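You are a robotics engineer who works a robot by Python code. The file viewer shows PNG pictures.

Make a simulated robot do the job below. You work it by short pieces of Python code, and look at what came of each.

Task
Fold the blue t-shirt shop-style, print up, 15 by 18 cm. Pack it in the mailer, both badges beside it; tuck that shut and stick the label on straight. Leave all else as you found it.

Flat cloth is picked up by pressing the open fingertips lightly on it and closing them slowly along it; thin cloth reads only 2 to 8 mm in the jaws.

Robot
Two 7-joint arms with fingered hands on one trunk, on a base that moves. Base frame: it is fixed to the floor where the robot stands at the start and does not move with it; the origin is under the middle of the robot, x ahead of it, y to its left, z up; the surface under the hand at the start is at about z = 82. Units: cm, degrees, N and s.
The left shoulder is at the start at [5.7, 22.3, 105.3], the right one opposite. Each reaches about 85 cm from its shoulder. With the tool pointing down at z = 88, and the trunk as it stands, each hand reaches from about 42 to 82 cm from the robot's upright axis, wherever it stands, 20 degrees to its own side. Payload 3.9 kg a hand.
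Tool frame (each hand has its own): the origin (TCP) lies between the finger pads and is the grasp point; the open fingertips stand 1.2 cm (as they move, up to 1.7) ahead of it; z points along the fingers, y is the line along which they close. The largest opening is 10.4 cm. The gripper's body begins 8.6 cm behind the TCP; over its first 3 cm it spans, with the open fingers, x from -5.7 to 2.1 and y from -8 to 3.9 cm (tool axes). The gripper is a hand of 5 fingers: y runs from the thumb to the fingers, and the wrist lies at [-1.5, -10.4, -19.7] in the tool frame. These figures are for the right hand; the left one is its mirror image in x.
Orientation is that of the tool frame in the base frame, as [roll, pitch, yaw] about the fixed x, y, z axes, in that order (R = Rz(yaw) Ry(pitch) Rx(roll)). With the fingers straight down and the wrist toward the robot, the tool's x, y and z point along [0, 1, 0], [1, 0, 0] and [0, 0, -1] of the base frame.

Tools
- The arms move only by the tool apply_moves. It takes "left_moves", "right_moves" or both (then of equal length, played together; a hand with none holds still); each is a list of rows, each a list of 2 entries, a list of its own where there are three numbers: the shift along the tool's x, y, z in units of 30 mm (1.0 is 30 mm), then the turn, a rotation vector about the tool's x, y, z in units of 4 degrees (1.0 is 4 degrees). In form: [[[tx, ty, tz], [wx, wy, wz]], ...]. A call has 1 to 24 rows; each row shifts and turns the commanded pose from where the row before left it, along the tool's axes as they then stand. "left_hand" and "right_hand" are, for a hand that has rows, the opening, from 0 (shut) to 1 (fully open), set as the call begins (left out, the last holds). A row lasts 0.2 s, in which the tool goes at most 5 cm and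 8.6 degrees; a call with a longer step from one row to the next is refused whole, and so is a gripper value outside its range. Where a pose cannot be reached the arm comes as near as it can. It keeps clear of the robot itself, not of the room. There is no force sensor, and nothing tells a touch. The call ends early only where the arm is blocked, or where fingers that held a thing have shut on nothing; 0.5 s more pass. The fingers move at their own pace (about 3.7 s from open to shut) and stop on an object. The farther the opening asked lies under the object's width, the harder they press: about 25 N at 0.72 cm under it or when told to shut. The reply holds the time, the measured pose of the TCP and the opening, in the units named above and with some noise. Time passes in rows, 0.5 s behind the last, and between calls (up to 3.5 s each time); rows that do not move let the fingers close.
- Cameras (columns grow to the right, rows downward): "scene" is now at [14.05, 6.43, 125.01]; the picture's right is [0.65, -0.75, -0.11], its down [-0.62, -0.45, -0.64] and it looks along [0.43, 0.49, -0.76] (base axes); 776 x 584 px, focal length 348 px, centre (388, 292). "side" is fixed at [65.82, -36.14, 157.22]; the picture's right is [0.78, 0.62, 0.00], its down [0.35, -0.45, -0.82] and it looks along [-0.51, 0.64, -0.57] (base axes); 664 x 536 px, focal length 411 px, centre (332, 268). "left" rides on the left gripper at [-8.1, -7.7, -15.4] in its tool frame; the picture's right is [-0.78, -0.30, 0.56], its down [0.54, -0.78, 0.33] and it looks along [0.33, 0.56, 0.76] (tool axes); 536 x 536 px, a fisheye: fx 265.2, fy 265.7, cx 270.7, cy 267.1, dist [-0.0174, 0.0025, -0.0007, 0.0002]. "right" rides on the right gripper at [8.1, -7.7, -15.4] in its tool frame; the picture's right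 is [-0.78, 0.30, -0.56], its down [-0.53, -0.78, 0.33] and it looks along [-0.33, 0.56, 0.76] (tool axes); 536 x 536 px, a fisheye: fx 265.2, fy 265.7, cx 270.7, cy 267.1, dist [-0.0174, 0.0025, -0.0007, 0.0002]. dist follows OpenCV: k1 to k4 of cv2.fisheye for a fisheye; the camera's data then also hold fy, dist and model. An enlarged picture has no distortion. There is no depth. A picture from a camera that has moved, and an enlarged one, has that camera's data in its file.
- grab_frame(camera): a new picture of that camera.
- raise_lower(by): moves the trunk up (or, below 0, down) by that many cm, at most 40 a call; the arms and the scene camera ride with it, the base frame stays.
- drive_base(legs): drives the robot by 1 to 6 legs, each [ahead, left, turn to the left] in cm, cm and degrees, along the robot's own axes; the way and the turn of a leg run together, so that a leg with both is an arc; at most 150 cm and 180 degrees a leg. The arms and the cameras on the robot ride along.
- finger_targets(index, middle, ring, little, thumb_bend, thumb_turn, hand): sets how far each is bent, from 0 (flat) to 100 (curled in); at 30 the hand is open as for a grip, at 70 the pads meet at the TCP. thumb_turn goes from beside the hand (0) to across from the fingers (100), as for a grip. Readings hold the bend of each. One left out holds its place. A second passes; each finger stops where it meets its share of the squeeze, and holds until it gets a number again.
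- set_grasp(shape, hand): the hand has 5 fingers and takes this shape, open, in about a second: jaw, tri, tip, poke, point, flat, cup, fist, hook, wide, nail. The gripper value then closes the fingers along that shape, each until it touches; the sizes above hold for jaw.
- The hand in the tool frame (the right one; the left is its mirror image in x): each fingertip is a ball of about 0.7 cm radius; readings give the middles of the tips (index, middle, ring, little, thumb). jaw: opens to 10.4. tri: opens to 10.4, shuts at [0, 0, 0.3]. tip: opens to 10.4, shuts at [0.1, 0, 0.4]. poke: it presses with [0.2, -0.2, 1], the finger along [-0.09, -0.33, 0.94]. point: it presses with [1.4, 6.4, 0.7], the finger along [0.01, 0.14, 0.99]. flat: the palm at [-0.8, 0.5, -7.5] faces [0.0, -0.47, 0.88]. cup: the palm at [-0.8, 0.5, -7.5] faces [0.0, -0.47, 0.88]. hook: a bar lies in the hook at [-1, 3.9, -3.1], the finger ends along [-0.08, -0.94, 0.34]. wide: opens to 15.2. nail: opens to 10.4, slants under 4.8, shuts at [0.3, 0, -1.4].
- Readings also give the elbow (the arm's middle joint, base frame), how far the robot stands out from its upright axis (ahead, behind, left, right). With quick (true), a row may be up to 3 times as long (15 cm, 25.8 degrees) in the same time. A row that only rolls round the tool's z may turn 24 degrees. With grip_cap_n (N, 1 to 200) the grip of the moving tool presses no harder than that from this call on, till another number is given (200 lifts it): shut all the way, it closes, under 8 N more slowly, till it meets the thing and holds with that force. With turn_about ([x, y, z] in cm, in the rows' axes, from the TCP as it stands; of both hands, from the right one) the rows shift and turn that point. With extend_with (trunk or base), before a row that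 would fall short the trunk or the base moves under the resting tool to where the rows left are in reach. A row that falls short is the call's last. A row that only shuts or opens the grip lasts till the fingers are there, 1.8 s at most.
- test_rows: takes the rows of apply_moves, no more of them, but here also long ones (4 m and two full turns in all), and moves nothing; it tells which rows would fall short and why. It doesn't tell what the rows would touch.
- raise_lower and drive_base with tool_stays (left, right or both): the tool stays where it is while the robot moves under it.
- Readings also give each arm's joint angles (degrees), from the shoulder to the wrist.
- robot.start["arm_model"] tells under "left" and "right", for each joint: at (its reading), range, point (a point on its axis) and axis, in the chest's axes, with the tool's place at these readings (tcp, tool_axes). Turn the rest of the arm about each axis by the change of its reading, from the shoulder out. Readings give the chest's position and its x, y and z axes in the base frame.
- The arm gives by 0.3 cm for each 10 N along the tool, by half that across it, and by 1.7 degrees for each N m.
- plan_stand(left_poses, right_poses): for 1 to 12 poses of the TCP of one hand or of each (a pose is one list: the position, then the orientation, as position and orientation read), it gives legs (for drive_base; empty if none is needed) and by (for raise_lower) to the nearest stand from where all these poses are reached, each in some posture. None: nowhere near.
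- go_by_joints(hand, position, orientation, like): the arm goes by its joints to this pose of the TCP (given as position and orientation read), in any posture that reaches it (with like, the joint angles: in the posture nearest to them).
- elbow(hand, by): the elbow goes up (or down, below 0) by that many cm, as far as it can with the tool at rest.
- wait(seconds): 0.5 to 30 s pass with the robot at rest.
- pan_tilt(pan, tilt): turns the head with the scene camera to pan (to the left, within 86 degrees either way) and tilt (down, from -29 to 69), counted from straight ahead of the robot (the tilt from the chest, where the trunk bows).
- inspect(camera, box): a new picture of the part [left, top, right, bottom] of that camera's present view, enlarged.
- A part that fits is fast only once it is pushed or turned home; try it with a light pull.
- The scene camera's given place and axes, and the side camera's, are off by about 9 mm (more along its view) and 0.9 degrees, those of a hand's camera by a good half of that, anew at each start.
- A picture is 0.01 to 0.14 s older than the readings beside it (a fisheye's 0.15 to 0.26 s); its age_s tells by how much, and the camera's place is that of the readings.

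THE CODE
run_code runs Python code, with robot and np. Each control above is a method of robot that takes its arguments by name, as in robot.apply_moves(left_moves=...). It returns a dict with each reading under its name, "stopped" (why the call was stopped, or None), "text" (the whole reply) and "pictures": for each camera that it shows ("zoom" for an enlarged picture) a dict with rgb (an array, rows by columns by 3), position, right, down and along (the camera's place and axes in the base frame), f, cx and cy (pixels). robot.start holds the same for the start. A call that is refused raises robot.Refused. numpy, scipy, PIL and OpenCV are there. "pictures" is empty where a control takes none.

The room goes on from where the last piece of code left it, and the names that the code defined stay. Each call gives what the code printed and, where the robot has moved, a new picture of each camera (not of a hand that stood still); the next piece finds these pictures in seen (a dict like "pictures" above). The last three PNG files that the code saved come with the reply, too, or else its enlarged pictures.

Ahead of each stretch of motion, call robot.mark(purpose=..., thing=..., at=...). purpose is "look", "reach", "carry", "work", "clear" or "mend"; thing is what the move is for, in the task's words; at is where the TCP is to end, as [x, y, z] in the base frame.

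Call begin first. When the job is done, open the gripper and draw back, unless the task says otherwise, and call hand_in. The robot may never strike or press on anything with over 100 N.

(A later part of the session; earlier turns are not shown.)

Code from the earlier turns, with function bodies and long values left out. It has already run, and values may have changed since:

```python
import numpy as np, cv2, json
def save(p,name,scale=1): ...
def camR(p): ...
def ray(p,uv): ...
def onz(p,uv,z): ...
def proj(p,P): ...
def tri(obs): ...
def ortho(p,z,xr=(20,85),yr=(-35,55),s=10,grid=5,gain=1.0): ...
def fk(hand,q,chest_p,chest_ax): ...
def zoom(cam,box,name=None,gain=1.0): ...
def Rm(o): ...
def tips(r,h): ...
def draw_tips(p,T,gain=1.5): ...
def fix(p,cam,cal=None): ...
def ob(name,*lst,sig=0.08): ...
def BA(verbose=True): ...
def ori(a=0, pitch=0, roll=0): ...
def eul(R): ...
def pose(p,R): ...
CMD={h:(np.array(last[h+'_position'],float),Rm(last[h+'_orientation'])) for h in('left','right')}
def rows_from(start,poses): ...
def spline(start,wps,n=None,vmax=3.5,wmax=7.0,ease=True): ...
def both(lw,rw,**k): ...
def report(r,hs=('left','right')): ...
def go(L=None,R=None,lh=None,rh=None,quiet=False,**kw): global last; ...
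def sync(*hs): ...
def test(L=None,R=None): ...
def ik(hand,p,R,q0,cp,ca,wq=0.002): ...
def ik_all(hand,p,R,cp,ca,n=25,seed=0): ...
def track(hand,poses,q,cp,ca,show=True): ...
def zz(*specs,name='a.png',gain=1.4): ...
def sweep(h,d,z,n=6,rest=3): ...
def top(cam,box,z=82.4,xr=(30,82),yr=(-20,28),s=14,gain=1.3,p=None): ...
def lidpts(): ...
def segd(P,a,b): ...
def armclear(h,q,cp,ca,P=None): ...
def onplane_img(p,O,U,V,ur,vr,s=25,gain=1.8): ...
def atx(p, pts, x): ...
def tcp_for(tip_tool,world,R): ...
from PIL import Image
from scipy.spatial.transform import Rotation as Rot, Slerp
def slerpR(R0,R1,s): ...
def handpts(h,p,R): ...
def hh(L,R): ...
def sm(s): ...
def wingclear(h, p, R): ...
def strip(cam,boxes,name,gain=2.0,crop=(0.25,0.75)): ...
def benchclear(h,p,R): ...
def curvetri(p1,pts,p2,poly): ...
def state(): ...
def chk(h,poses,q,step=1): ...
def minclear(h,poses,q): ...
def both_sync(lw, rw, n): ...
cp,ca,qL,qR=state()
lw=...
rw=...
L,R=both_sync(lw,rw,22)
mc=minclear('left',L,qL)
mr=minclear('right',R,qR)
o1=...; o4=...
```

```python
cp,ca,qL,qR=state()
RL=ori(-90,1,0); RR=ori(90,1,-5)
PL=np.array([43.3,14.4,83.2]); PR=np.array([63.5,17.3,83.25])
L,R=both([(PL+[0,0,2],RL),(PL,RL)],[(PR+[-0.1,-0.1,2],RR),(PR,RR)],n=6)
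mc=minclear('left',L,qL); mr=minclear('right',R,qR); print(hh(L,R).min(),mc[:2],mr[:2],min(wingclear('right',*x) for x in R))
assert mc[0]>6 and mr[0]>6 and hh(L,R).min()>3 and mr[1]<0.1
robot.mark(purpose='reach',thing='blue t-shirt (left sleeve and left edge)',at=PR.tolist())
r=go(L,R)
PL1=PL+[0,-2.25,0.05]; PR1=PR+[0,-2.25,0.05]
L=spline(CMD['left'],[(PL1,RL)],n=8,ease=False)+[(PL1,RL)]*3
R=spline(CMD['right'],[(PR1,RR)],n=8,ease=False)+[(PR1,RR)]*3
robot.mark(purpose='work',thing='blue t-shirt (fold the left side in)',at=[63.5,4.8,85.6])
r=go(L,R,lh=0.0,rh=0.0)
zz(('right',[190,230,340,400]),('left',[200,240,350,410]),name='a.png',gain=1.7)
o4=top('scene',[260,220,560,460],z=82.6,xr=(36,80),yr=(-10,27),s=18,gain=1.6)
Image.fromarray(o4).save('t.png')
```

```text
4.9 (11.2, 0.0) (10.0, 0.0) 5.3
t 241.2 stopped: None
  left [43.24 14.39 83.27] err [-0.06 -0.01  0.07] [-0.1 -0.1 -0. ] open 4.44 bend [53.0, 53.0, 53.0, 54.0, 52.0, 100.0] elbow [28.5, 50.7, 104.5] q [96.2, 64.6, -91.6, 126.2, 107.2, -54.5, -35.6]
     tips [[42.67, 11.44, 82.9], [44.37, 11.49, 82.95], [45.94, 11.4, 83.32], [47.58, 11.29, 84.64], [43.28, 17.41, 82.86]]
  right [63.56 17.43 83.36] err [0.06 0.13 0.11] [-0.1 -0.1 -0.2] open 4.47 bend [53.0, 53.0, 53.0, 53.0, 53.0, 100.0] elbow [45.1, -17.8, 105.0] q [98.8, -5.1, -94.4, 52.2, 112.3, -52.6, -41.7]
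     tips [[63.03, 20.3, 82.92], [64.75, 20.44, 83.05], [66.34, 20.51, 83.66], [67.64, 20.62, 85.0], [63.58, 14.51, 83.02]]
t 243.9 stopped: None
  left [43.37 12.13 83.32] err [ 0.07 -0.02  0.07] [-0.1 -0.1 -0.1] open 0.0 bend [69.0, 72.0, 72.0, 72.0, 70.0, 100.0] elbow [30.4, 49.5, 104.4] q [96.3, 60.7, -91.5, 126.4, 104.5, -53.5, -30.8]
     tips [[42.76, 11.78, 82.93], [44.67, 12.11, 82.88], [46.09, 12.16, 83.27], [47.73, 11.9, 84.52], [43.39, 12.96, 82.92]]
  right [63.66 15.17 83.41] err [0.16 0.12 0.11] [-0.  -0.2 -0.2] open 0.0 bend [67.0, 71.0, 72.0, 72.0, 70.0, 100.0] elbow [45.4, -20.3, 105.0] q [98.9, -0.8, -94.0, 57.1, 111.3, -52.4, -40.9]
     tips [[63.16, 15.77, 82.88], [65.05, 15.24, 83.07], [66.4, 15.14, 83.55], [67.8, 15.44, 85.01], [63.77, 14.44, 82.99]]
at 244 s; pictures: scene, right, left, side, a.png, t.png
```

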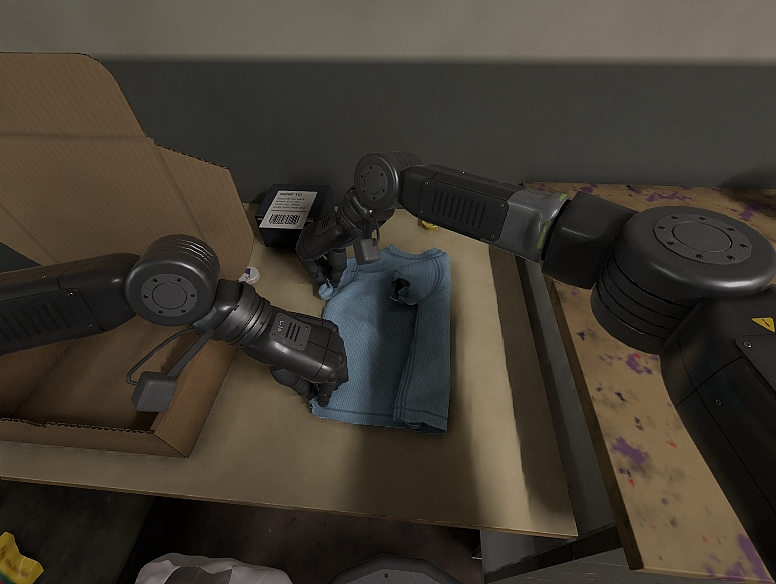

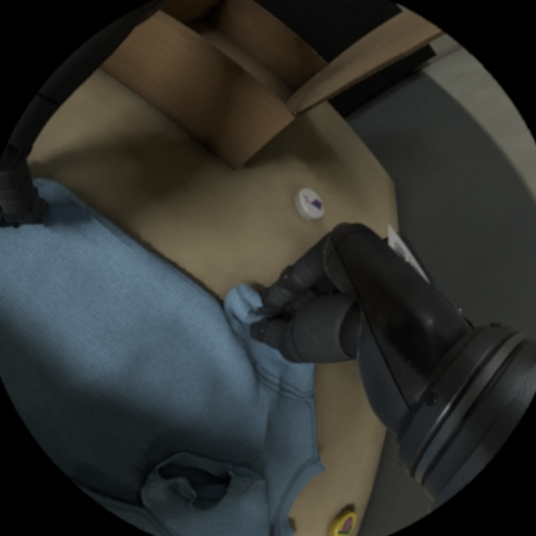

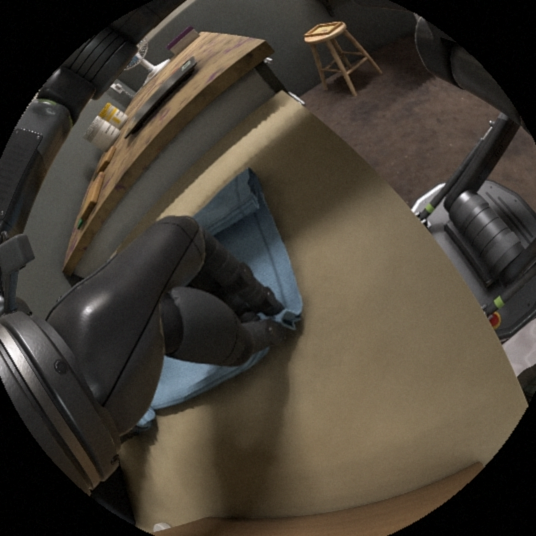

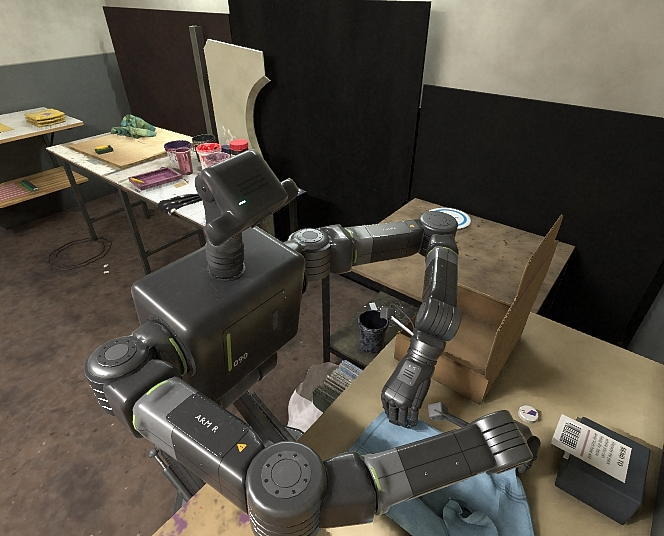

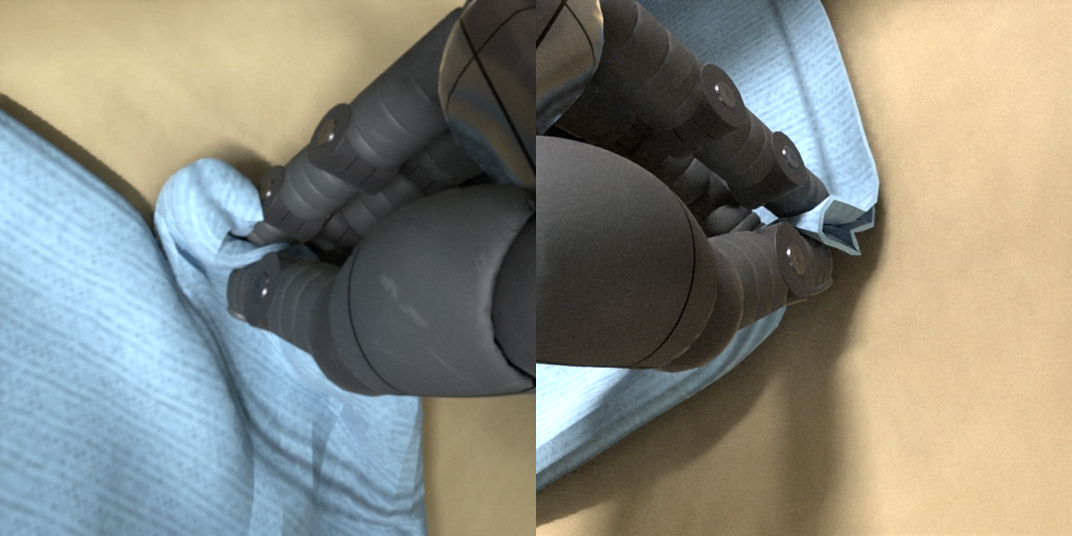

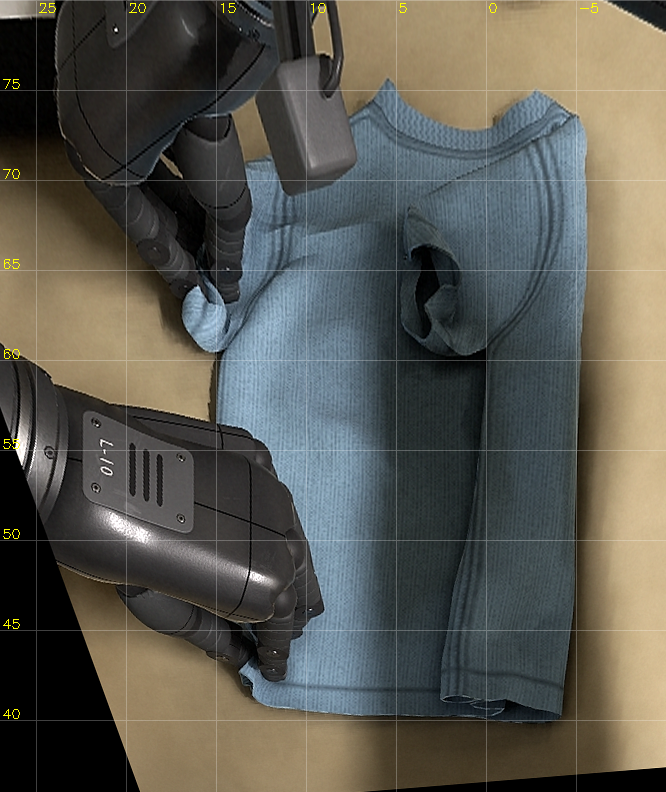

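```python
cp,ca,qL,qR=state()
rw=[(np.array([63.5,13.9,86.0]),ori(90,5,-4)),(np.array([63.5,9.8,88.2]),ori(90,13,-2)),(np.array([63.5,6.5,87.2]),ori(90,21,0)),(np.array([63.5,4.9,85.5]),ori(90,25,0))]
lw=[(np.array([43.3,11.7,85.0]),ori(-90,-4,0)),(np.array([43.3,10,85.9]),ori(-90,-13,0)),(np.array([43.3,8.4,85.5]),ori(-90,-21,0)),(np.array([43.3,7.4,84.7]),ori(-90,-25,0))]
L,R=both_sync(lw,rw,13)
mc=minclear('left',L,qL); mr=minclear('right',R,qR); print(hh(L,R).min(),mc[:2],mr[:2])
assert mc[0]>6 and mr[0]>6 and hh(L,R).min()>3 and mr[1]<0.1
r=go(L,R)
o4=top('scene',[260,220,560,460],z=82.6,xr=(36,80),yr=(-10,20),s=18,gain=1.6)
o1=top('right',[40,100,400,460],z=82.6,xr=(36,80),yr=(-10,20),s=18,gain=1.6)
o3=top('left',[100,150,420,470],z=82.6,xr=(36,80),yr=(-10,20),s=18,gain=1.6)
Image.fromarray(np.hstack([o4,o1,o3])).save('t.png')
```

```text
6.3 (11.3, 0.0) (12.7, 0.0)
t 247.2 stopped: None
  left [43.28  7.37 84.68] err [-0.02 -0.03 -0.02] [-0.1  0.1 -0.2] open 0.0 bend [68.0, 72.0, 72.0, 72.0, 70.0, 100.0] elbow [40.7, 38.4, 110.0] q [109.2, 33.6, -97.4, 120.9, 96.8, -72.1, -3.9]
     tips [[42.67, 7.23, 84.18], [44.58, 7.54, 84.27], [46.0, 7.42, 84.65], [47.64, 6.63, 85.65], [43.27, 8.23, 84.74]]
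  right [63.54  4.94 85.4 ] err [ 0.04  0.04 -0.1 ] [-0.1  0.3 -0.1] open 0.0 bend [66.0, 71.0, 72.0, 72.0, 70.0, 100.0] elbow [42.8, -33.7, 98.4] q [85.6, 23.0, -77.9, 71.6, 126.5, -51.2, -60.9]
     tips [[62.99, 5.68, 85.21], [64.89, 5.2, 85.0], [66.28, 4.96, 85.28], [67.82, 4.7, 86.61], [63.61, 4.45, 84.71]]
at 247 s; pictures: scene, right, left, side, t.png
```

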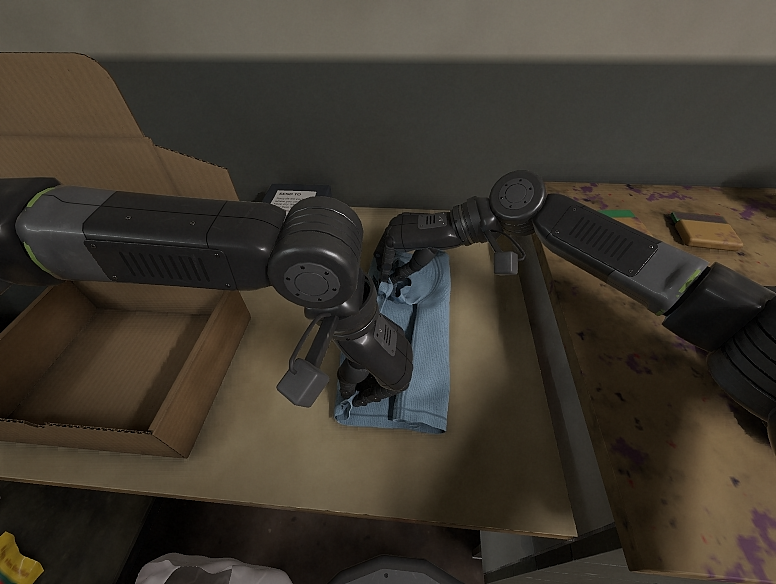

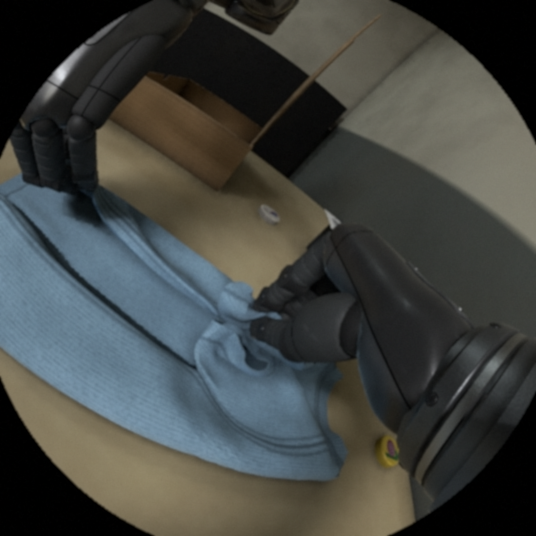

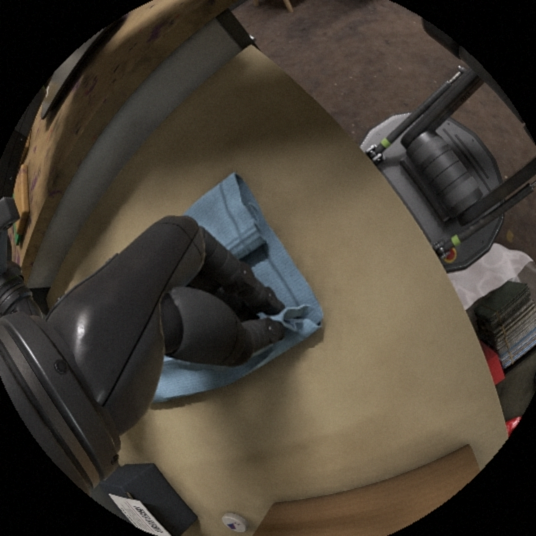

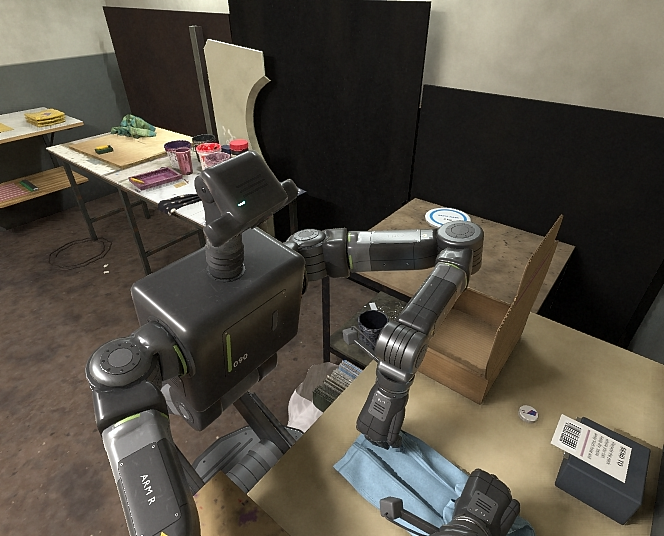

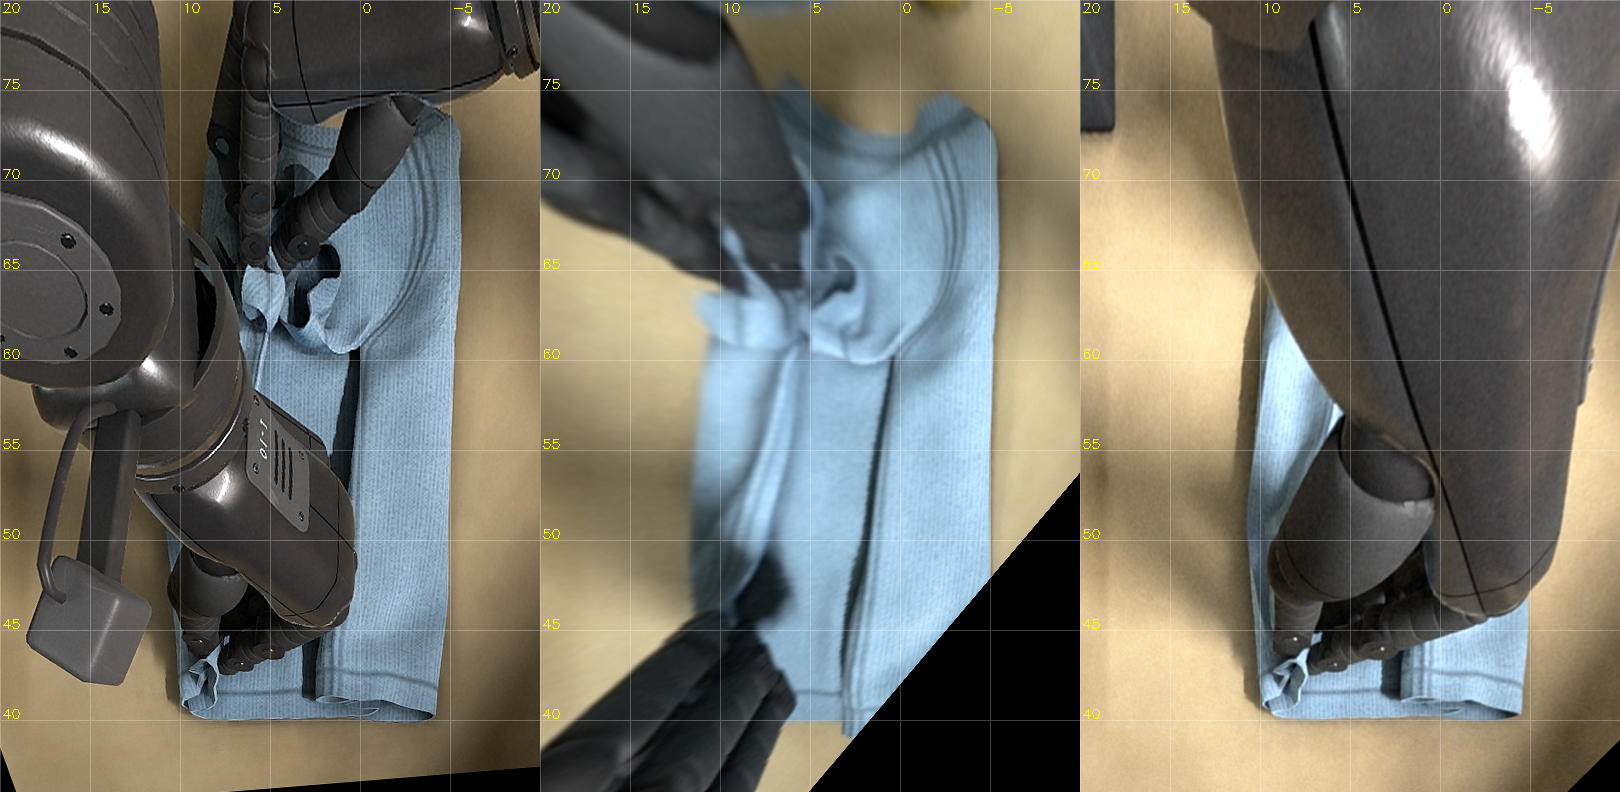

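```python
cp,ca,qL,qR=state()
lw=[(np.array([43.3,5.8,84.9]),ori(-90,-4,0)),(np.array([43.3,3.7,84.9]),ori(-90,8,0))]
rw=[(np.array([63.5,3.3,85.6]),ori(90,7,0)),(np.array([63.5,0.6,85.6]),ori(90,-3,0))]
L1,R1=both_sync(lw,rw,9)
sv=dict(CMD); CMD['left']=L1[-1]; CMD['right']=R1[-1]
lw=[(np.array([43,4,89]),ori(-86,6,0)),(np.array([41,14,96]),ori(-62,0,0)),(np.array([39,24,97.5]),ori(-40,0,0))]
rw=[(np.array([63.7,0.3,89.5]),ori(85,-2,0)),(np.array([68.5,1,91.5]),ori(45,0,0)),(np.array([71.5,1.7,89.5]),ori(0,0,0))]
L2,R2=both_sync(lw,rw,20)
CMD.update(sv)
mc=minclear('left',L1+L2,qL); mr=minclear('right',R1+R2,qR); print(hh(L1+L2,R1+R2).min(),mc,mr)
assert mc[0]>6 and mr[0]>6 and hh(L1+L2,R1+R2).min()>3 and mr[1]<0.1 and mc[1]<0.1
robot.mark(purpose='clear',thing='blue t-shirt (let go, smooth the flap)',at=[63.5,0.6,85.6])
r=go(L1,R1,lh=0.3,rh=0.3,quiet=True)
robot.mark(purpose='reach',thing='blue t-shirt (collar, for the cross fold)',at=[71.5,1.7,89.5])
r=go(L2,R2,lh=0.6,rh=0.42)
o4=top('scene',[290,220,520,460],z=82.8,xr=(36,80),yr=(-10,16),s=18,gain=1.6)
o1=top('right',[100,250,420,536],z=82.8,xr=(36,80),yr=(-10,16),s=18,gain=1.6)
o3=top('left',[200,80,480,360],z=82.8,xr=(36,80),yr=(-10,16),s=18,gain=1.6)
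Image.fromarray(np.hstack([o4,o1,o3])).save('t.png')
```

```text
10.8 (12.0, 0.0, array([120.72954916,  89.60224283, -79.50256606, 141.59497206,
       105.77656049, -73.27134996,  16.2564065 ])) (21.1, 0.0, array([ 119.52789256,    5.00418124, -115.500745  ,   71.22031551,
         80.99775727,  -59.74039744,   72.43979342]))
t 254.2 stopped: None
  left [38.95 24.03 97.44] err [-0.05  0.03 -0.06] [-0.3  0.1 -0.2] open 6.12 bend [46.0, 47.0, 46.0, 46.0, 47.0, 100.0] elbow [15.0, 54.7, 106.6] q [119.8, 88.8, -78.2, 141.7, 105.9, -73.4, 17.0]
     tips [[41.39, 21.13, 97.05], [42.56, 22.31, 96.99], [43.53, 23.56, 97.43], [44.76, 24.63, 98.72], [35.88, 26.64, 97.17]]
  right [71.53  1.79 89.4 ] err [ 0.03  0.09 -0.1 ] [-0.2  0.1 -0.2] open 4.26 bend [53.0, 53.0, 54.0, 53.0, 54.0, 100.0] elbow [43.6, -23.7, 116.3] q [120.6, 4.9, -117.2, 71.3, 82.5, -58.6, 72.5]
     tips [[74.36, 2.38, 88.98], [74.41, 0.67, 89.05], [74.43, -0.95, 89.43], [74.6, -2.52, 90.61], [68.61, 1.83, 89.12]]
at 254 s; pictures: scene, right, left, side, t.png
```

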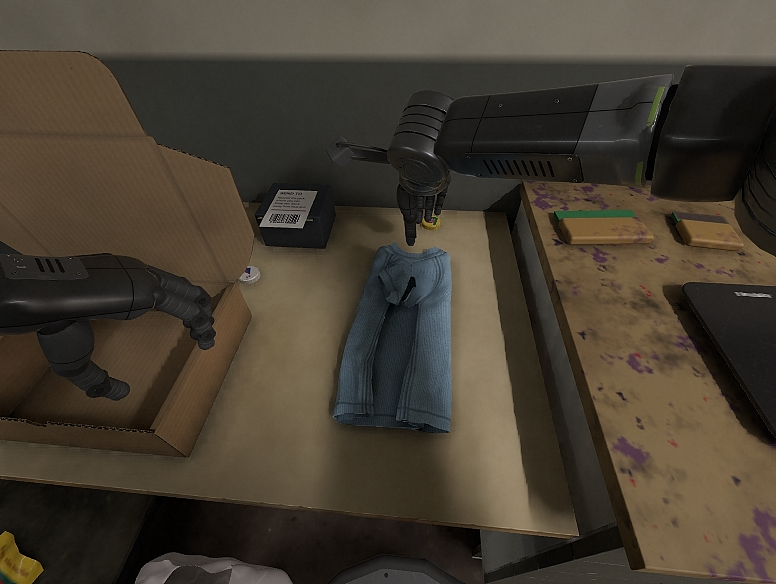

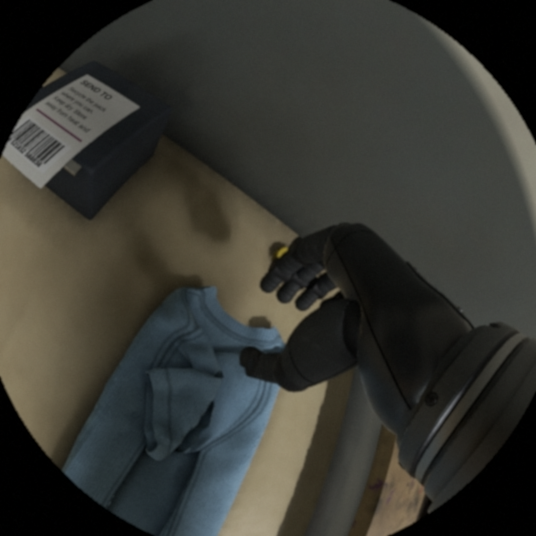

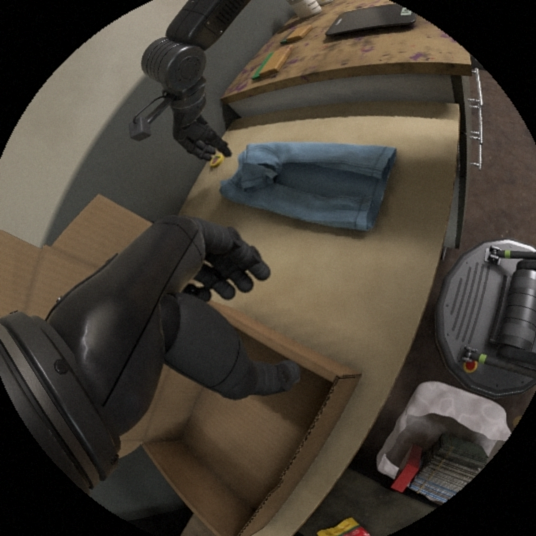

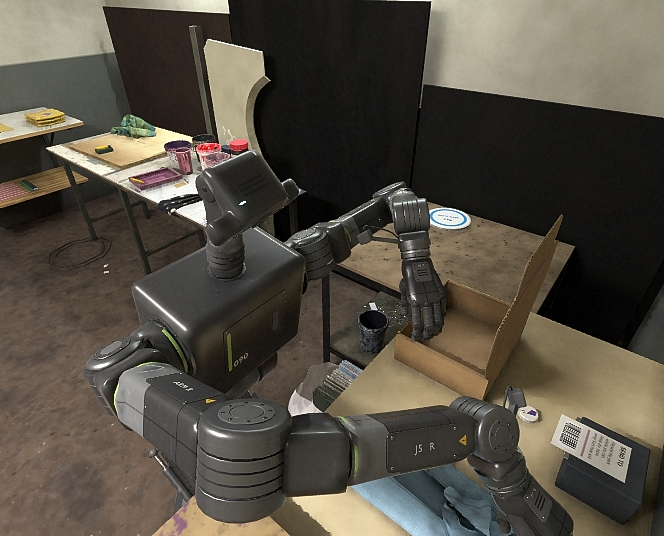

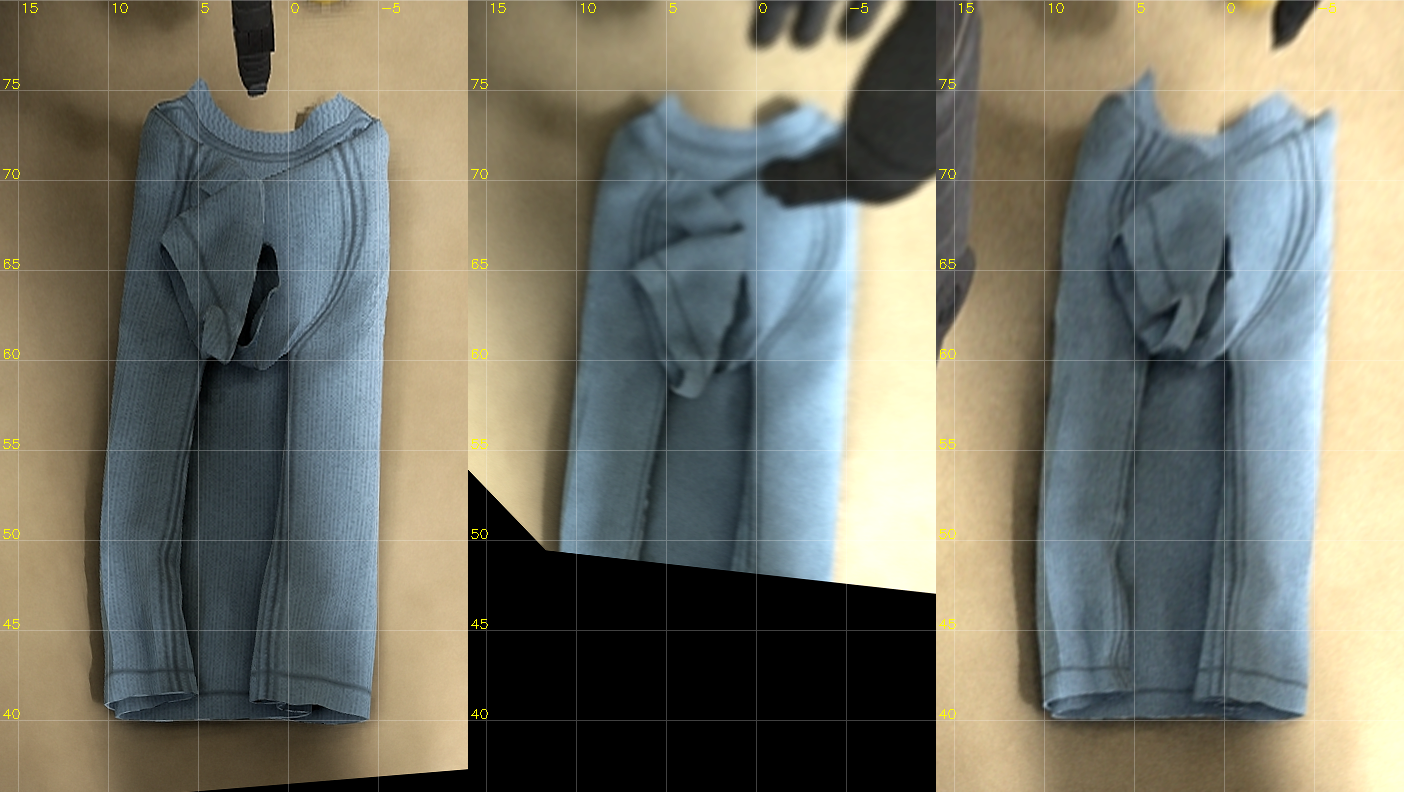

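```python
cp,ca,qL,qR=state()
RR=ori(0,-4,0)
PR=np.array([71.15,1.5,83.5])
R=spline(CMD['right'],[(PR+[0,0,2.5],RR),(PR,RR)],n=7)
robot.mark(purpose='reach',thing='blue t-shirt (collar)',at=PR.tolist())
r=go(None,R,rh=0.58)
zz(('right',[170,240,330,400]),('scene',[370,200,480,310]),name='a.png',gain=1.7)
```

```text
t 256.0 stopped: None
  right [71.2   1.55 83.46] err [ 0.05  0.05 -0.04] [-0.2  0.2 -0.1] open 5.94 bend [47.0, 47.0, 47.0, 47.0, 47.0, 100.0] elbow [44.8, -23.5, 112.2] q [113.1, 4.6, -116.0, 68.5, 80.2, -58.3, 71.2]
     tips [[74.8, 2.16, 82.74], [74.82, 0.4, 82.76], [74.9, -1.15, 83.2], [75.13, -2.72, 84.41], [67.38, 1.52, 83.36]]
at 256 s; pictures: scene, right, side, a.png
```

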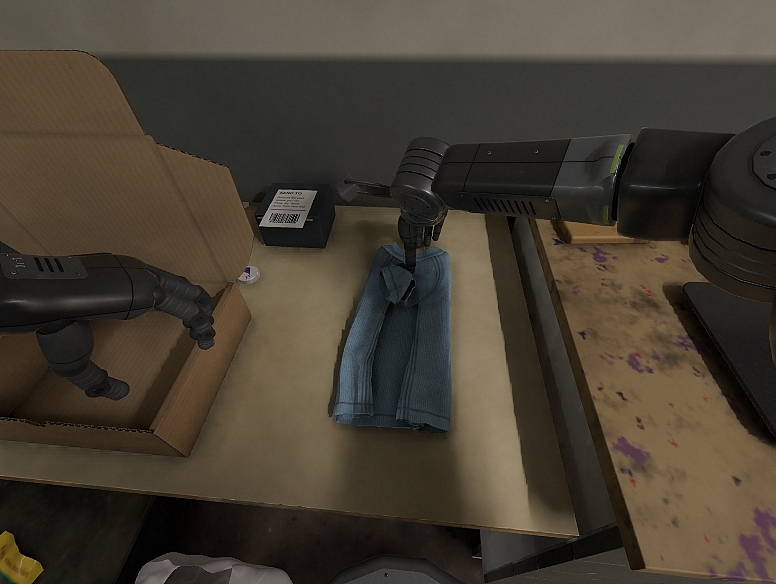

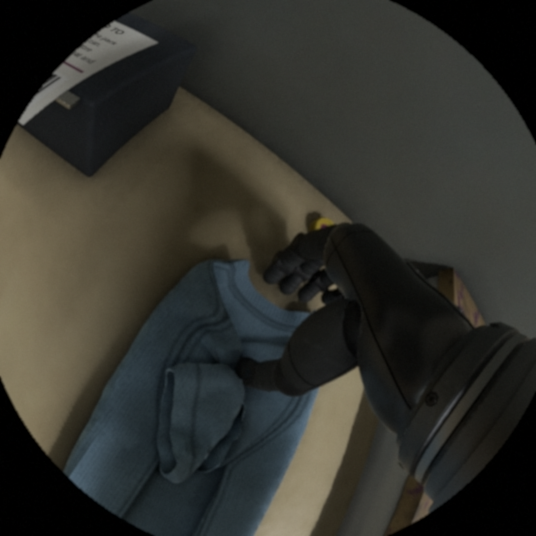

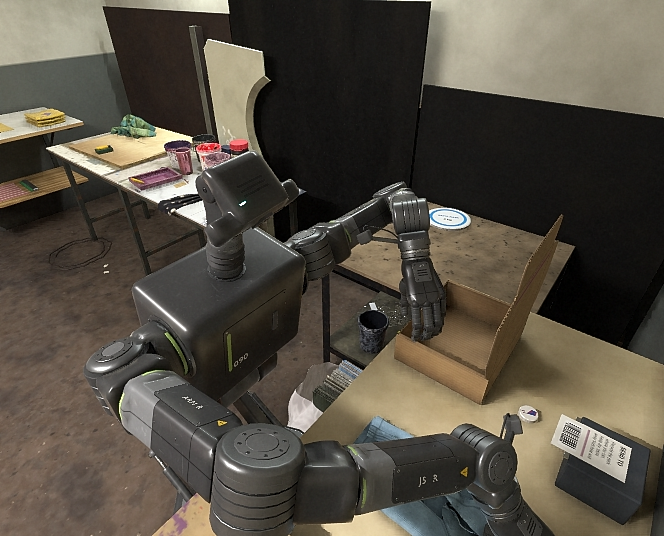

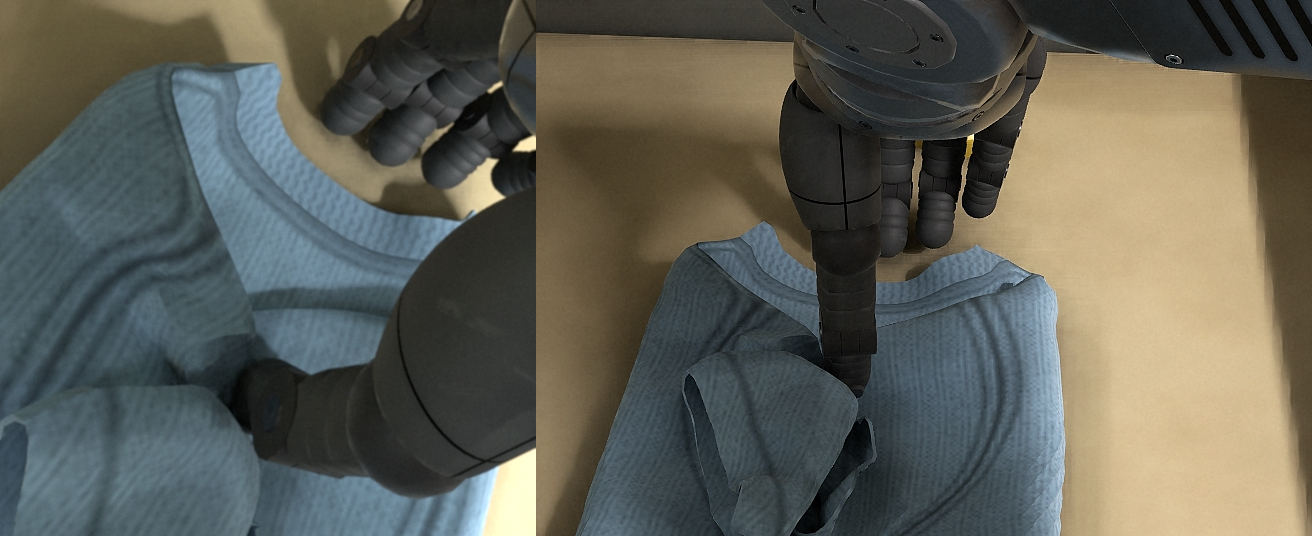

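```python
P0=PR+[0,0,-0.2]; P1=np.array([68.3,1.5,83.4])
R=[(P0,RR)]+spline((P0,RR),[(P1,RR)],n=10,ease=False)+[(P1,RR)]*3
robot.mark(purpose='work',thing='blue t-shirt (fold it across, print up)',at=[46,3.2,86.3])
r=go(None,R,rh=0.0)
R=spline(CMD['right'],[(np.array([67,1.6,87.5]),ori(0,0,0))],n=4)
r=go(None,R)
zz(('right',[150,240,330,420]),('scene',[350,200,480,330]),name='a.png',gain=1.7)
```

```text
t 259.2 stopped: None
  right [68.31  1.65 83.48] err [0.01 0.15 0.08] [-0.2  0.2 -0.2] open 0.0 bend [70.0, 70.0, 72.0, 72.0, 70.0, 100.0] elbow [44.5, -24.8, 113.2] q [115.0, 6.8, -116.1, 77.1, 77.4, -59.7, 77.8]
     tips [[68.64, 2.4, 83.11], [68.55, 0.27, 82.98], [68.3, -1.04, 83.41], [68.59, -2.57, 84.66], [67.43, 1.42, 83.23]]
t 260.4 stopped: None
  right [66.98  1.73 87.47] err [-0.02  0.13 -0.03] [ 0.   0.  -0.1] open 0.0 bend [70.0, 70.0, 72.0, 72.0, 70.0, 100.0] elbow [43.5, -25.8, 116.3] q [120.4, 8.6, -115.9, 84.6, 74.8, -61.3, 83.7]
     tips [[67.33, 2.48, 87.13], [67.26, 0.35, 86.98], [66.98, -0.96, 87.46], [67.18, -2.49, 88.65], [66.2, 1.52, 87.18]]
at 260 s; pictures: scene, right, side, a.png
```

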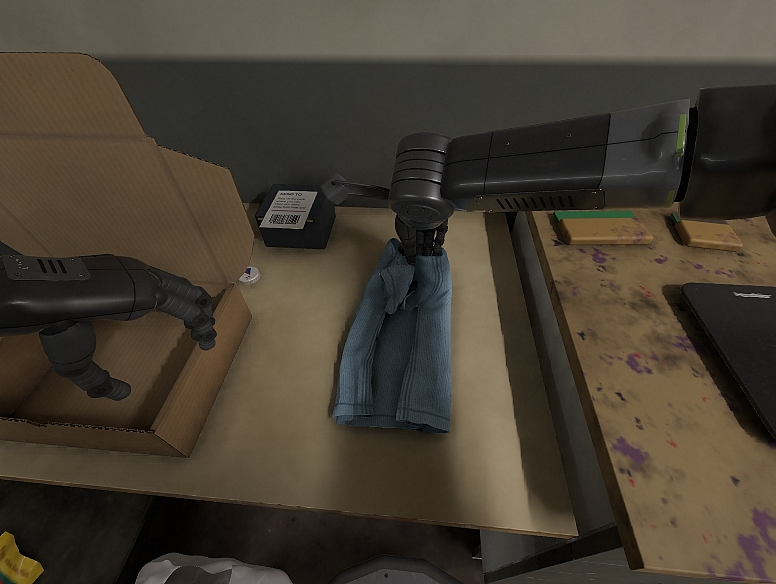

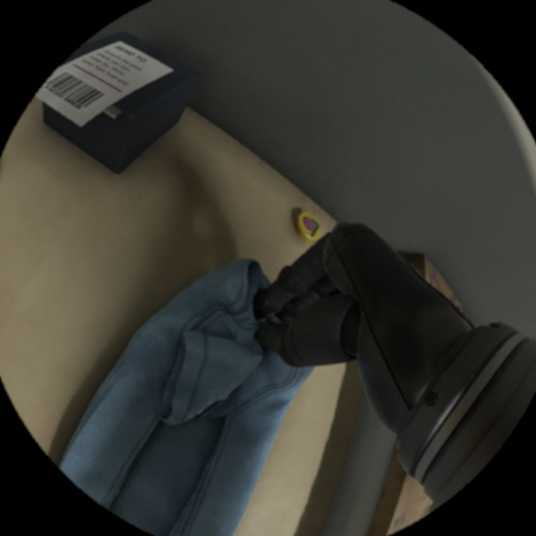

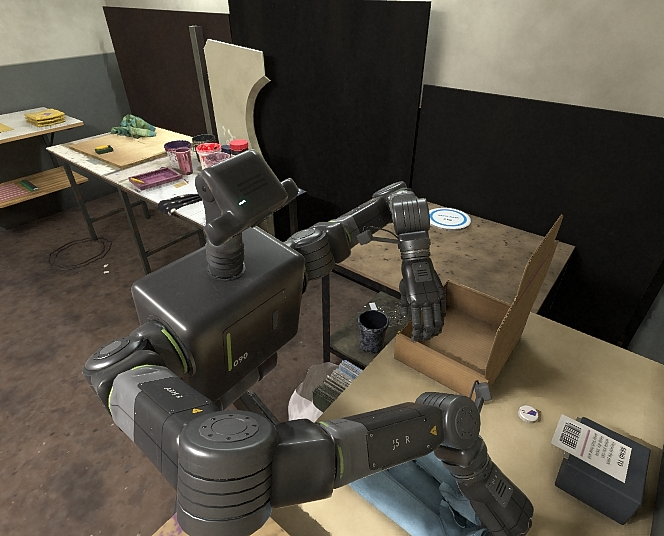

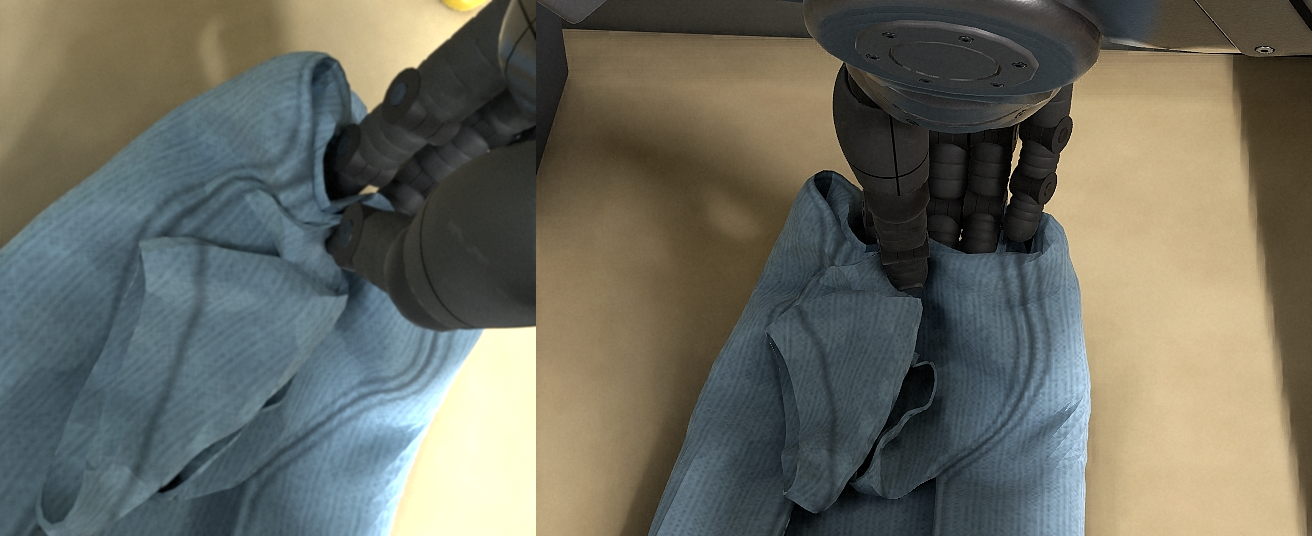

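```python
zz(('left',[190,110,290,210]),('right',[220,245,300,335]),name='a.png',gain=1.8)
zz(('side',[450,470,545,535]),name='b.png',gain=1.6)
```

```text
at 260 s; pictures: a.png, b.png
```

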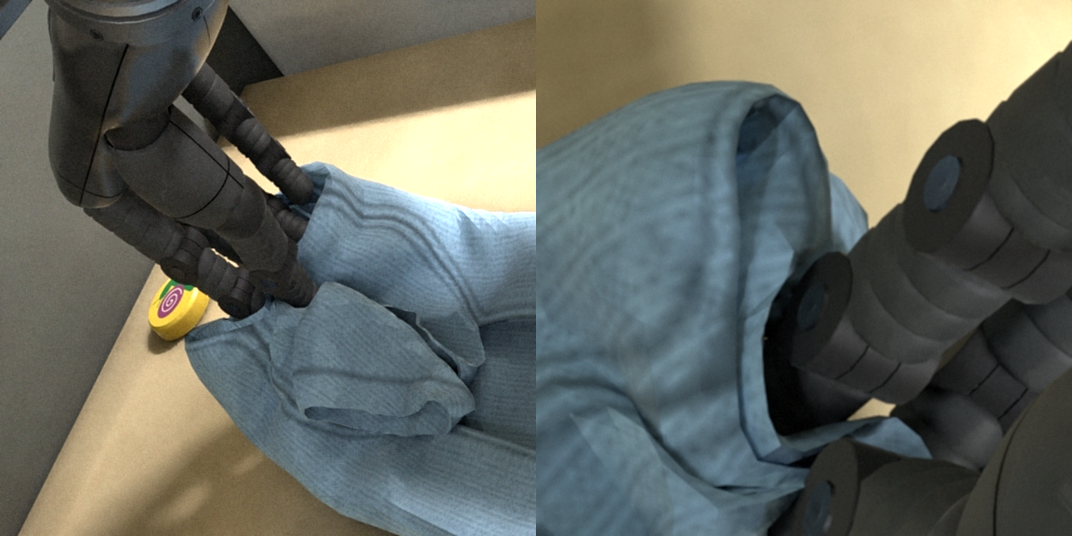

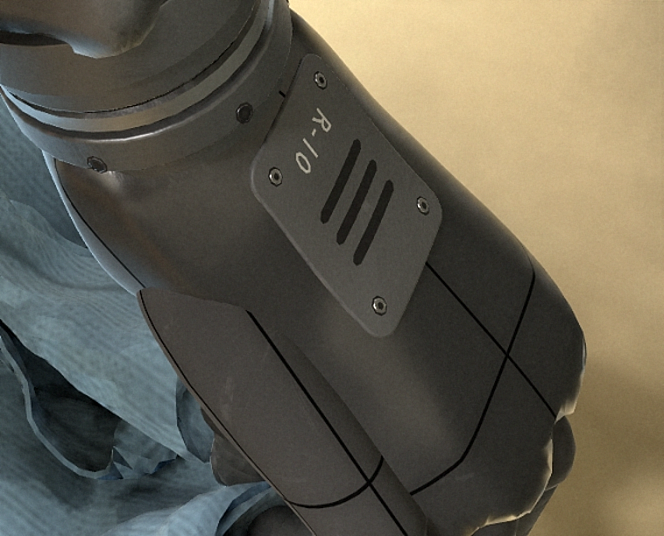

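```python
C=zoom('right',[220,245,300,335],'c.png',2.2); D=zoom('left',[190,110,290,210],'d.png',1.8); A=zoom('scene',[380,225,460,285],'a.png',2.0)
fC=fix(C,'right'); fD=fix(D,'left'); fA=fix(A,'scene')
for z in [82.4,83.5,85,86]: print(z,onz(fC,(330,218),z).round(1),onz(fC,(340,405),z).round(1))
print('left corner',tri([(fC,(240,92)),(fD,(187,338))]))
```

```text
82.4 [73.1  0.  82.4] [70.1 -1.3 82.4]
83.5 [72.4  0.5 83.5] [69.6 -0.7 83.5]
85 [71.4  1.3 85. ] [68.8  0.1 85. ]
86 [70.8  1.8 86. ] [68.3  0.6 86. ]
left corner (array([70.02,  4.68, 88.44]), array([0.01, 0.01]))
at 260 s; pictures: c.png, d.png, a.png
```

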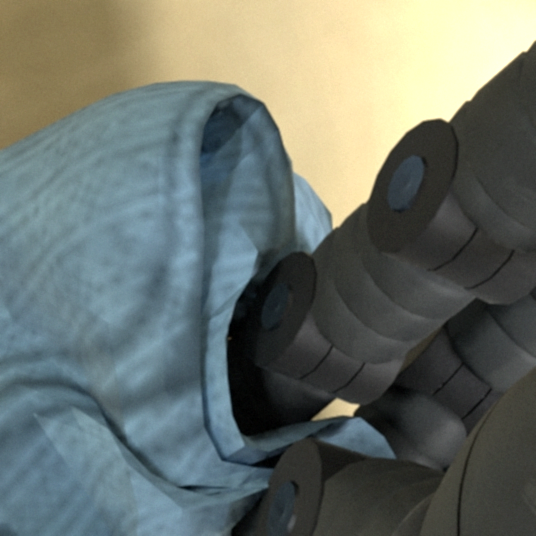

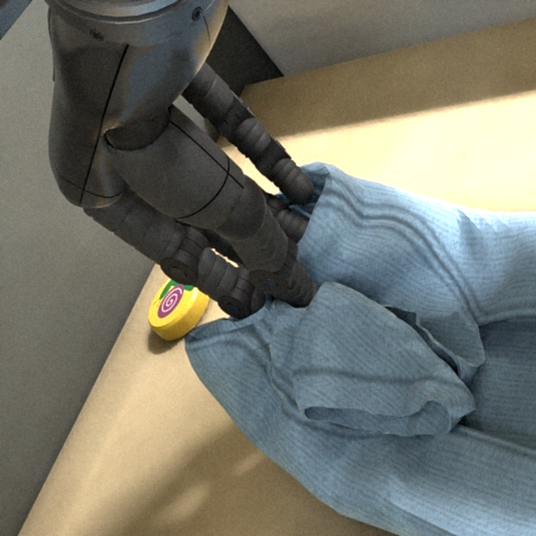

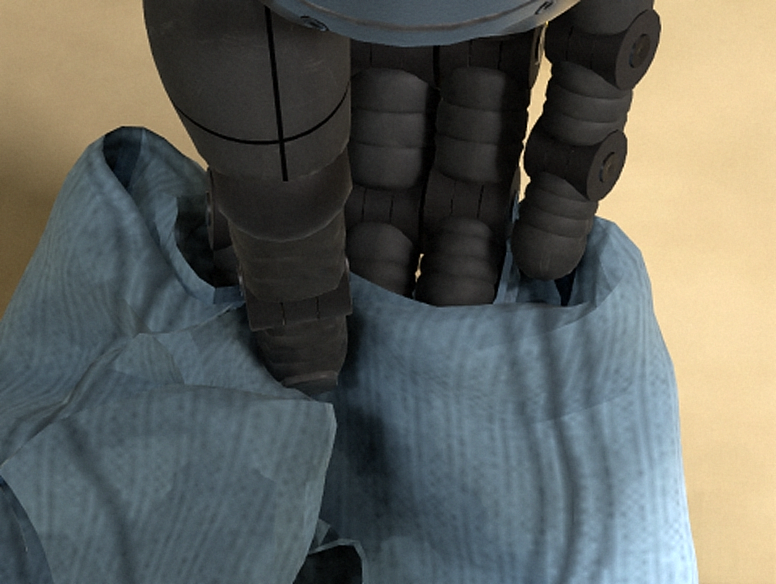

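```python
cp,ca,qL,qR=state()
R=spline(CMD['right'],[(np.array([63,1.9,91.3]),ori(0,5,0)),(np.array([56.5,2.4,92.6]),ori(0,12,0)),(np.array([50.5,2.9,90.8]),ori(0,19,0)),(np.array([46.3,3.2,87.3]),ori(0,25,0))],n=15)
mr=minclear('right',R,qR); print(hh([CMD['left']]*len(R),R).min(),mr)
assert hh([CMD['left']]*len(R),R).min()>3 and mr[1]<0.1
r=go(None,R)
zz(('side',[330,410,500,535]),('left',[220,130,420,270]),name='a.png',gain=1.5)
```

```text
7.5 (20.0, 0.0, array([ 128.77153443,   -6.31962686, -117.10646971,  131.84669426,
         51.42589667,  -96.35006412,  143.85114122]))
t 263.9 stopped: None
  right [46.3   3.35 87.18] err [ 0.    0.15 -0.12] [0.1 0.1 0.2] open 0.0 bend [70.0, 70.0, 72.0, 72.0, 70.0, 100.0] elbow [42.7, -18.8, 118.1] q [124.0, -3.6, -114.5, 132.3, 48.6, -100.8, 140.1]
     tips [[46.76, 4.1, 87.02], [46.77, 1.97, 86.85], [46.31, 0.66, 87.17], [46.01, -0.87, 88.33], [45.72, 3.14, 86.59]]
at 264 s; pictures: scene, right, side, a.png
```

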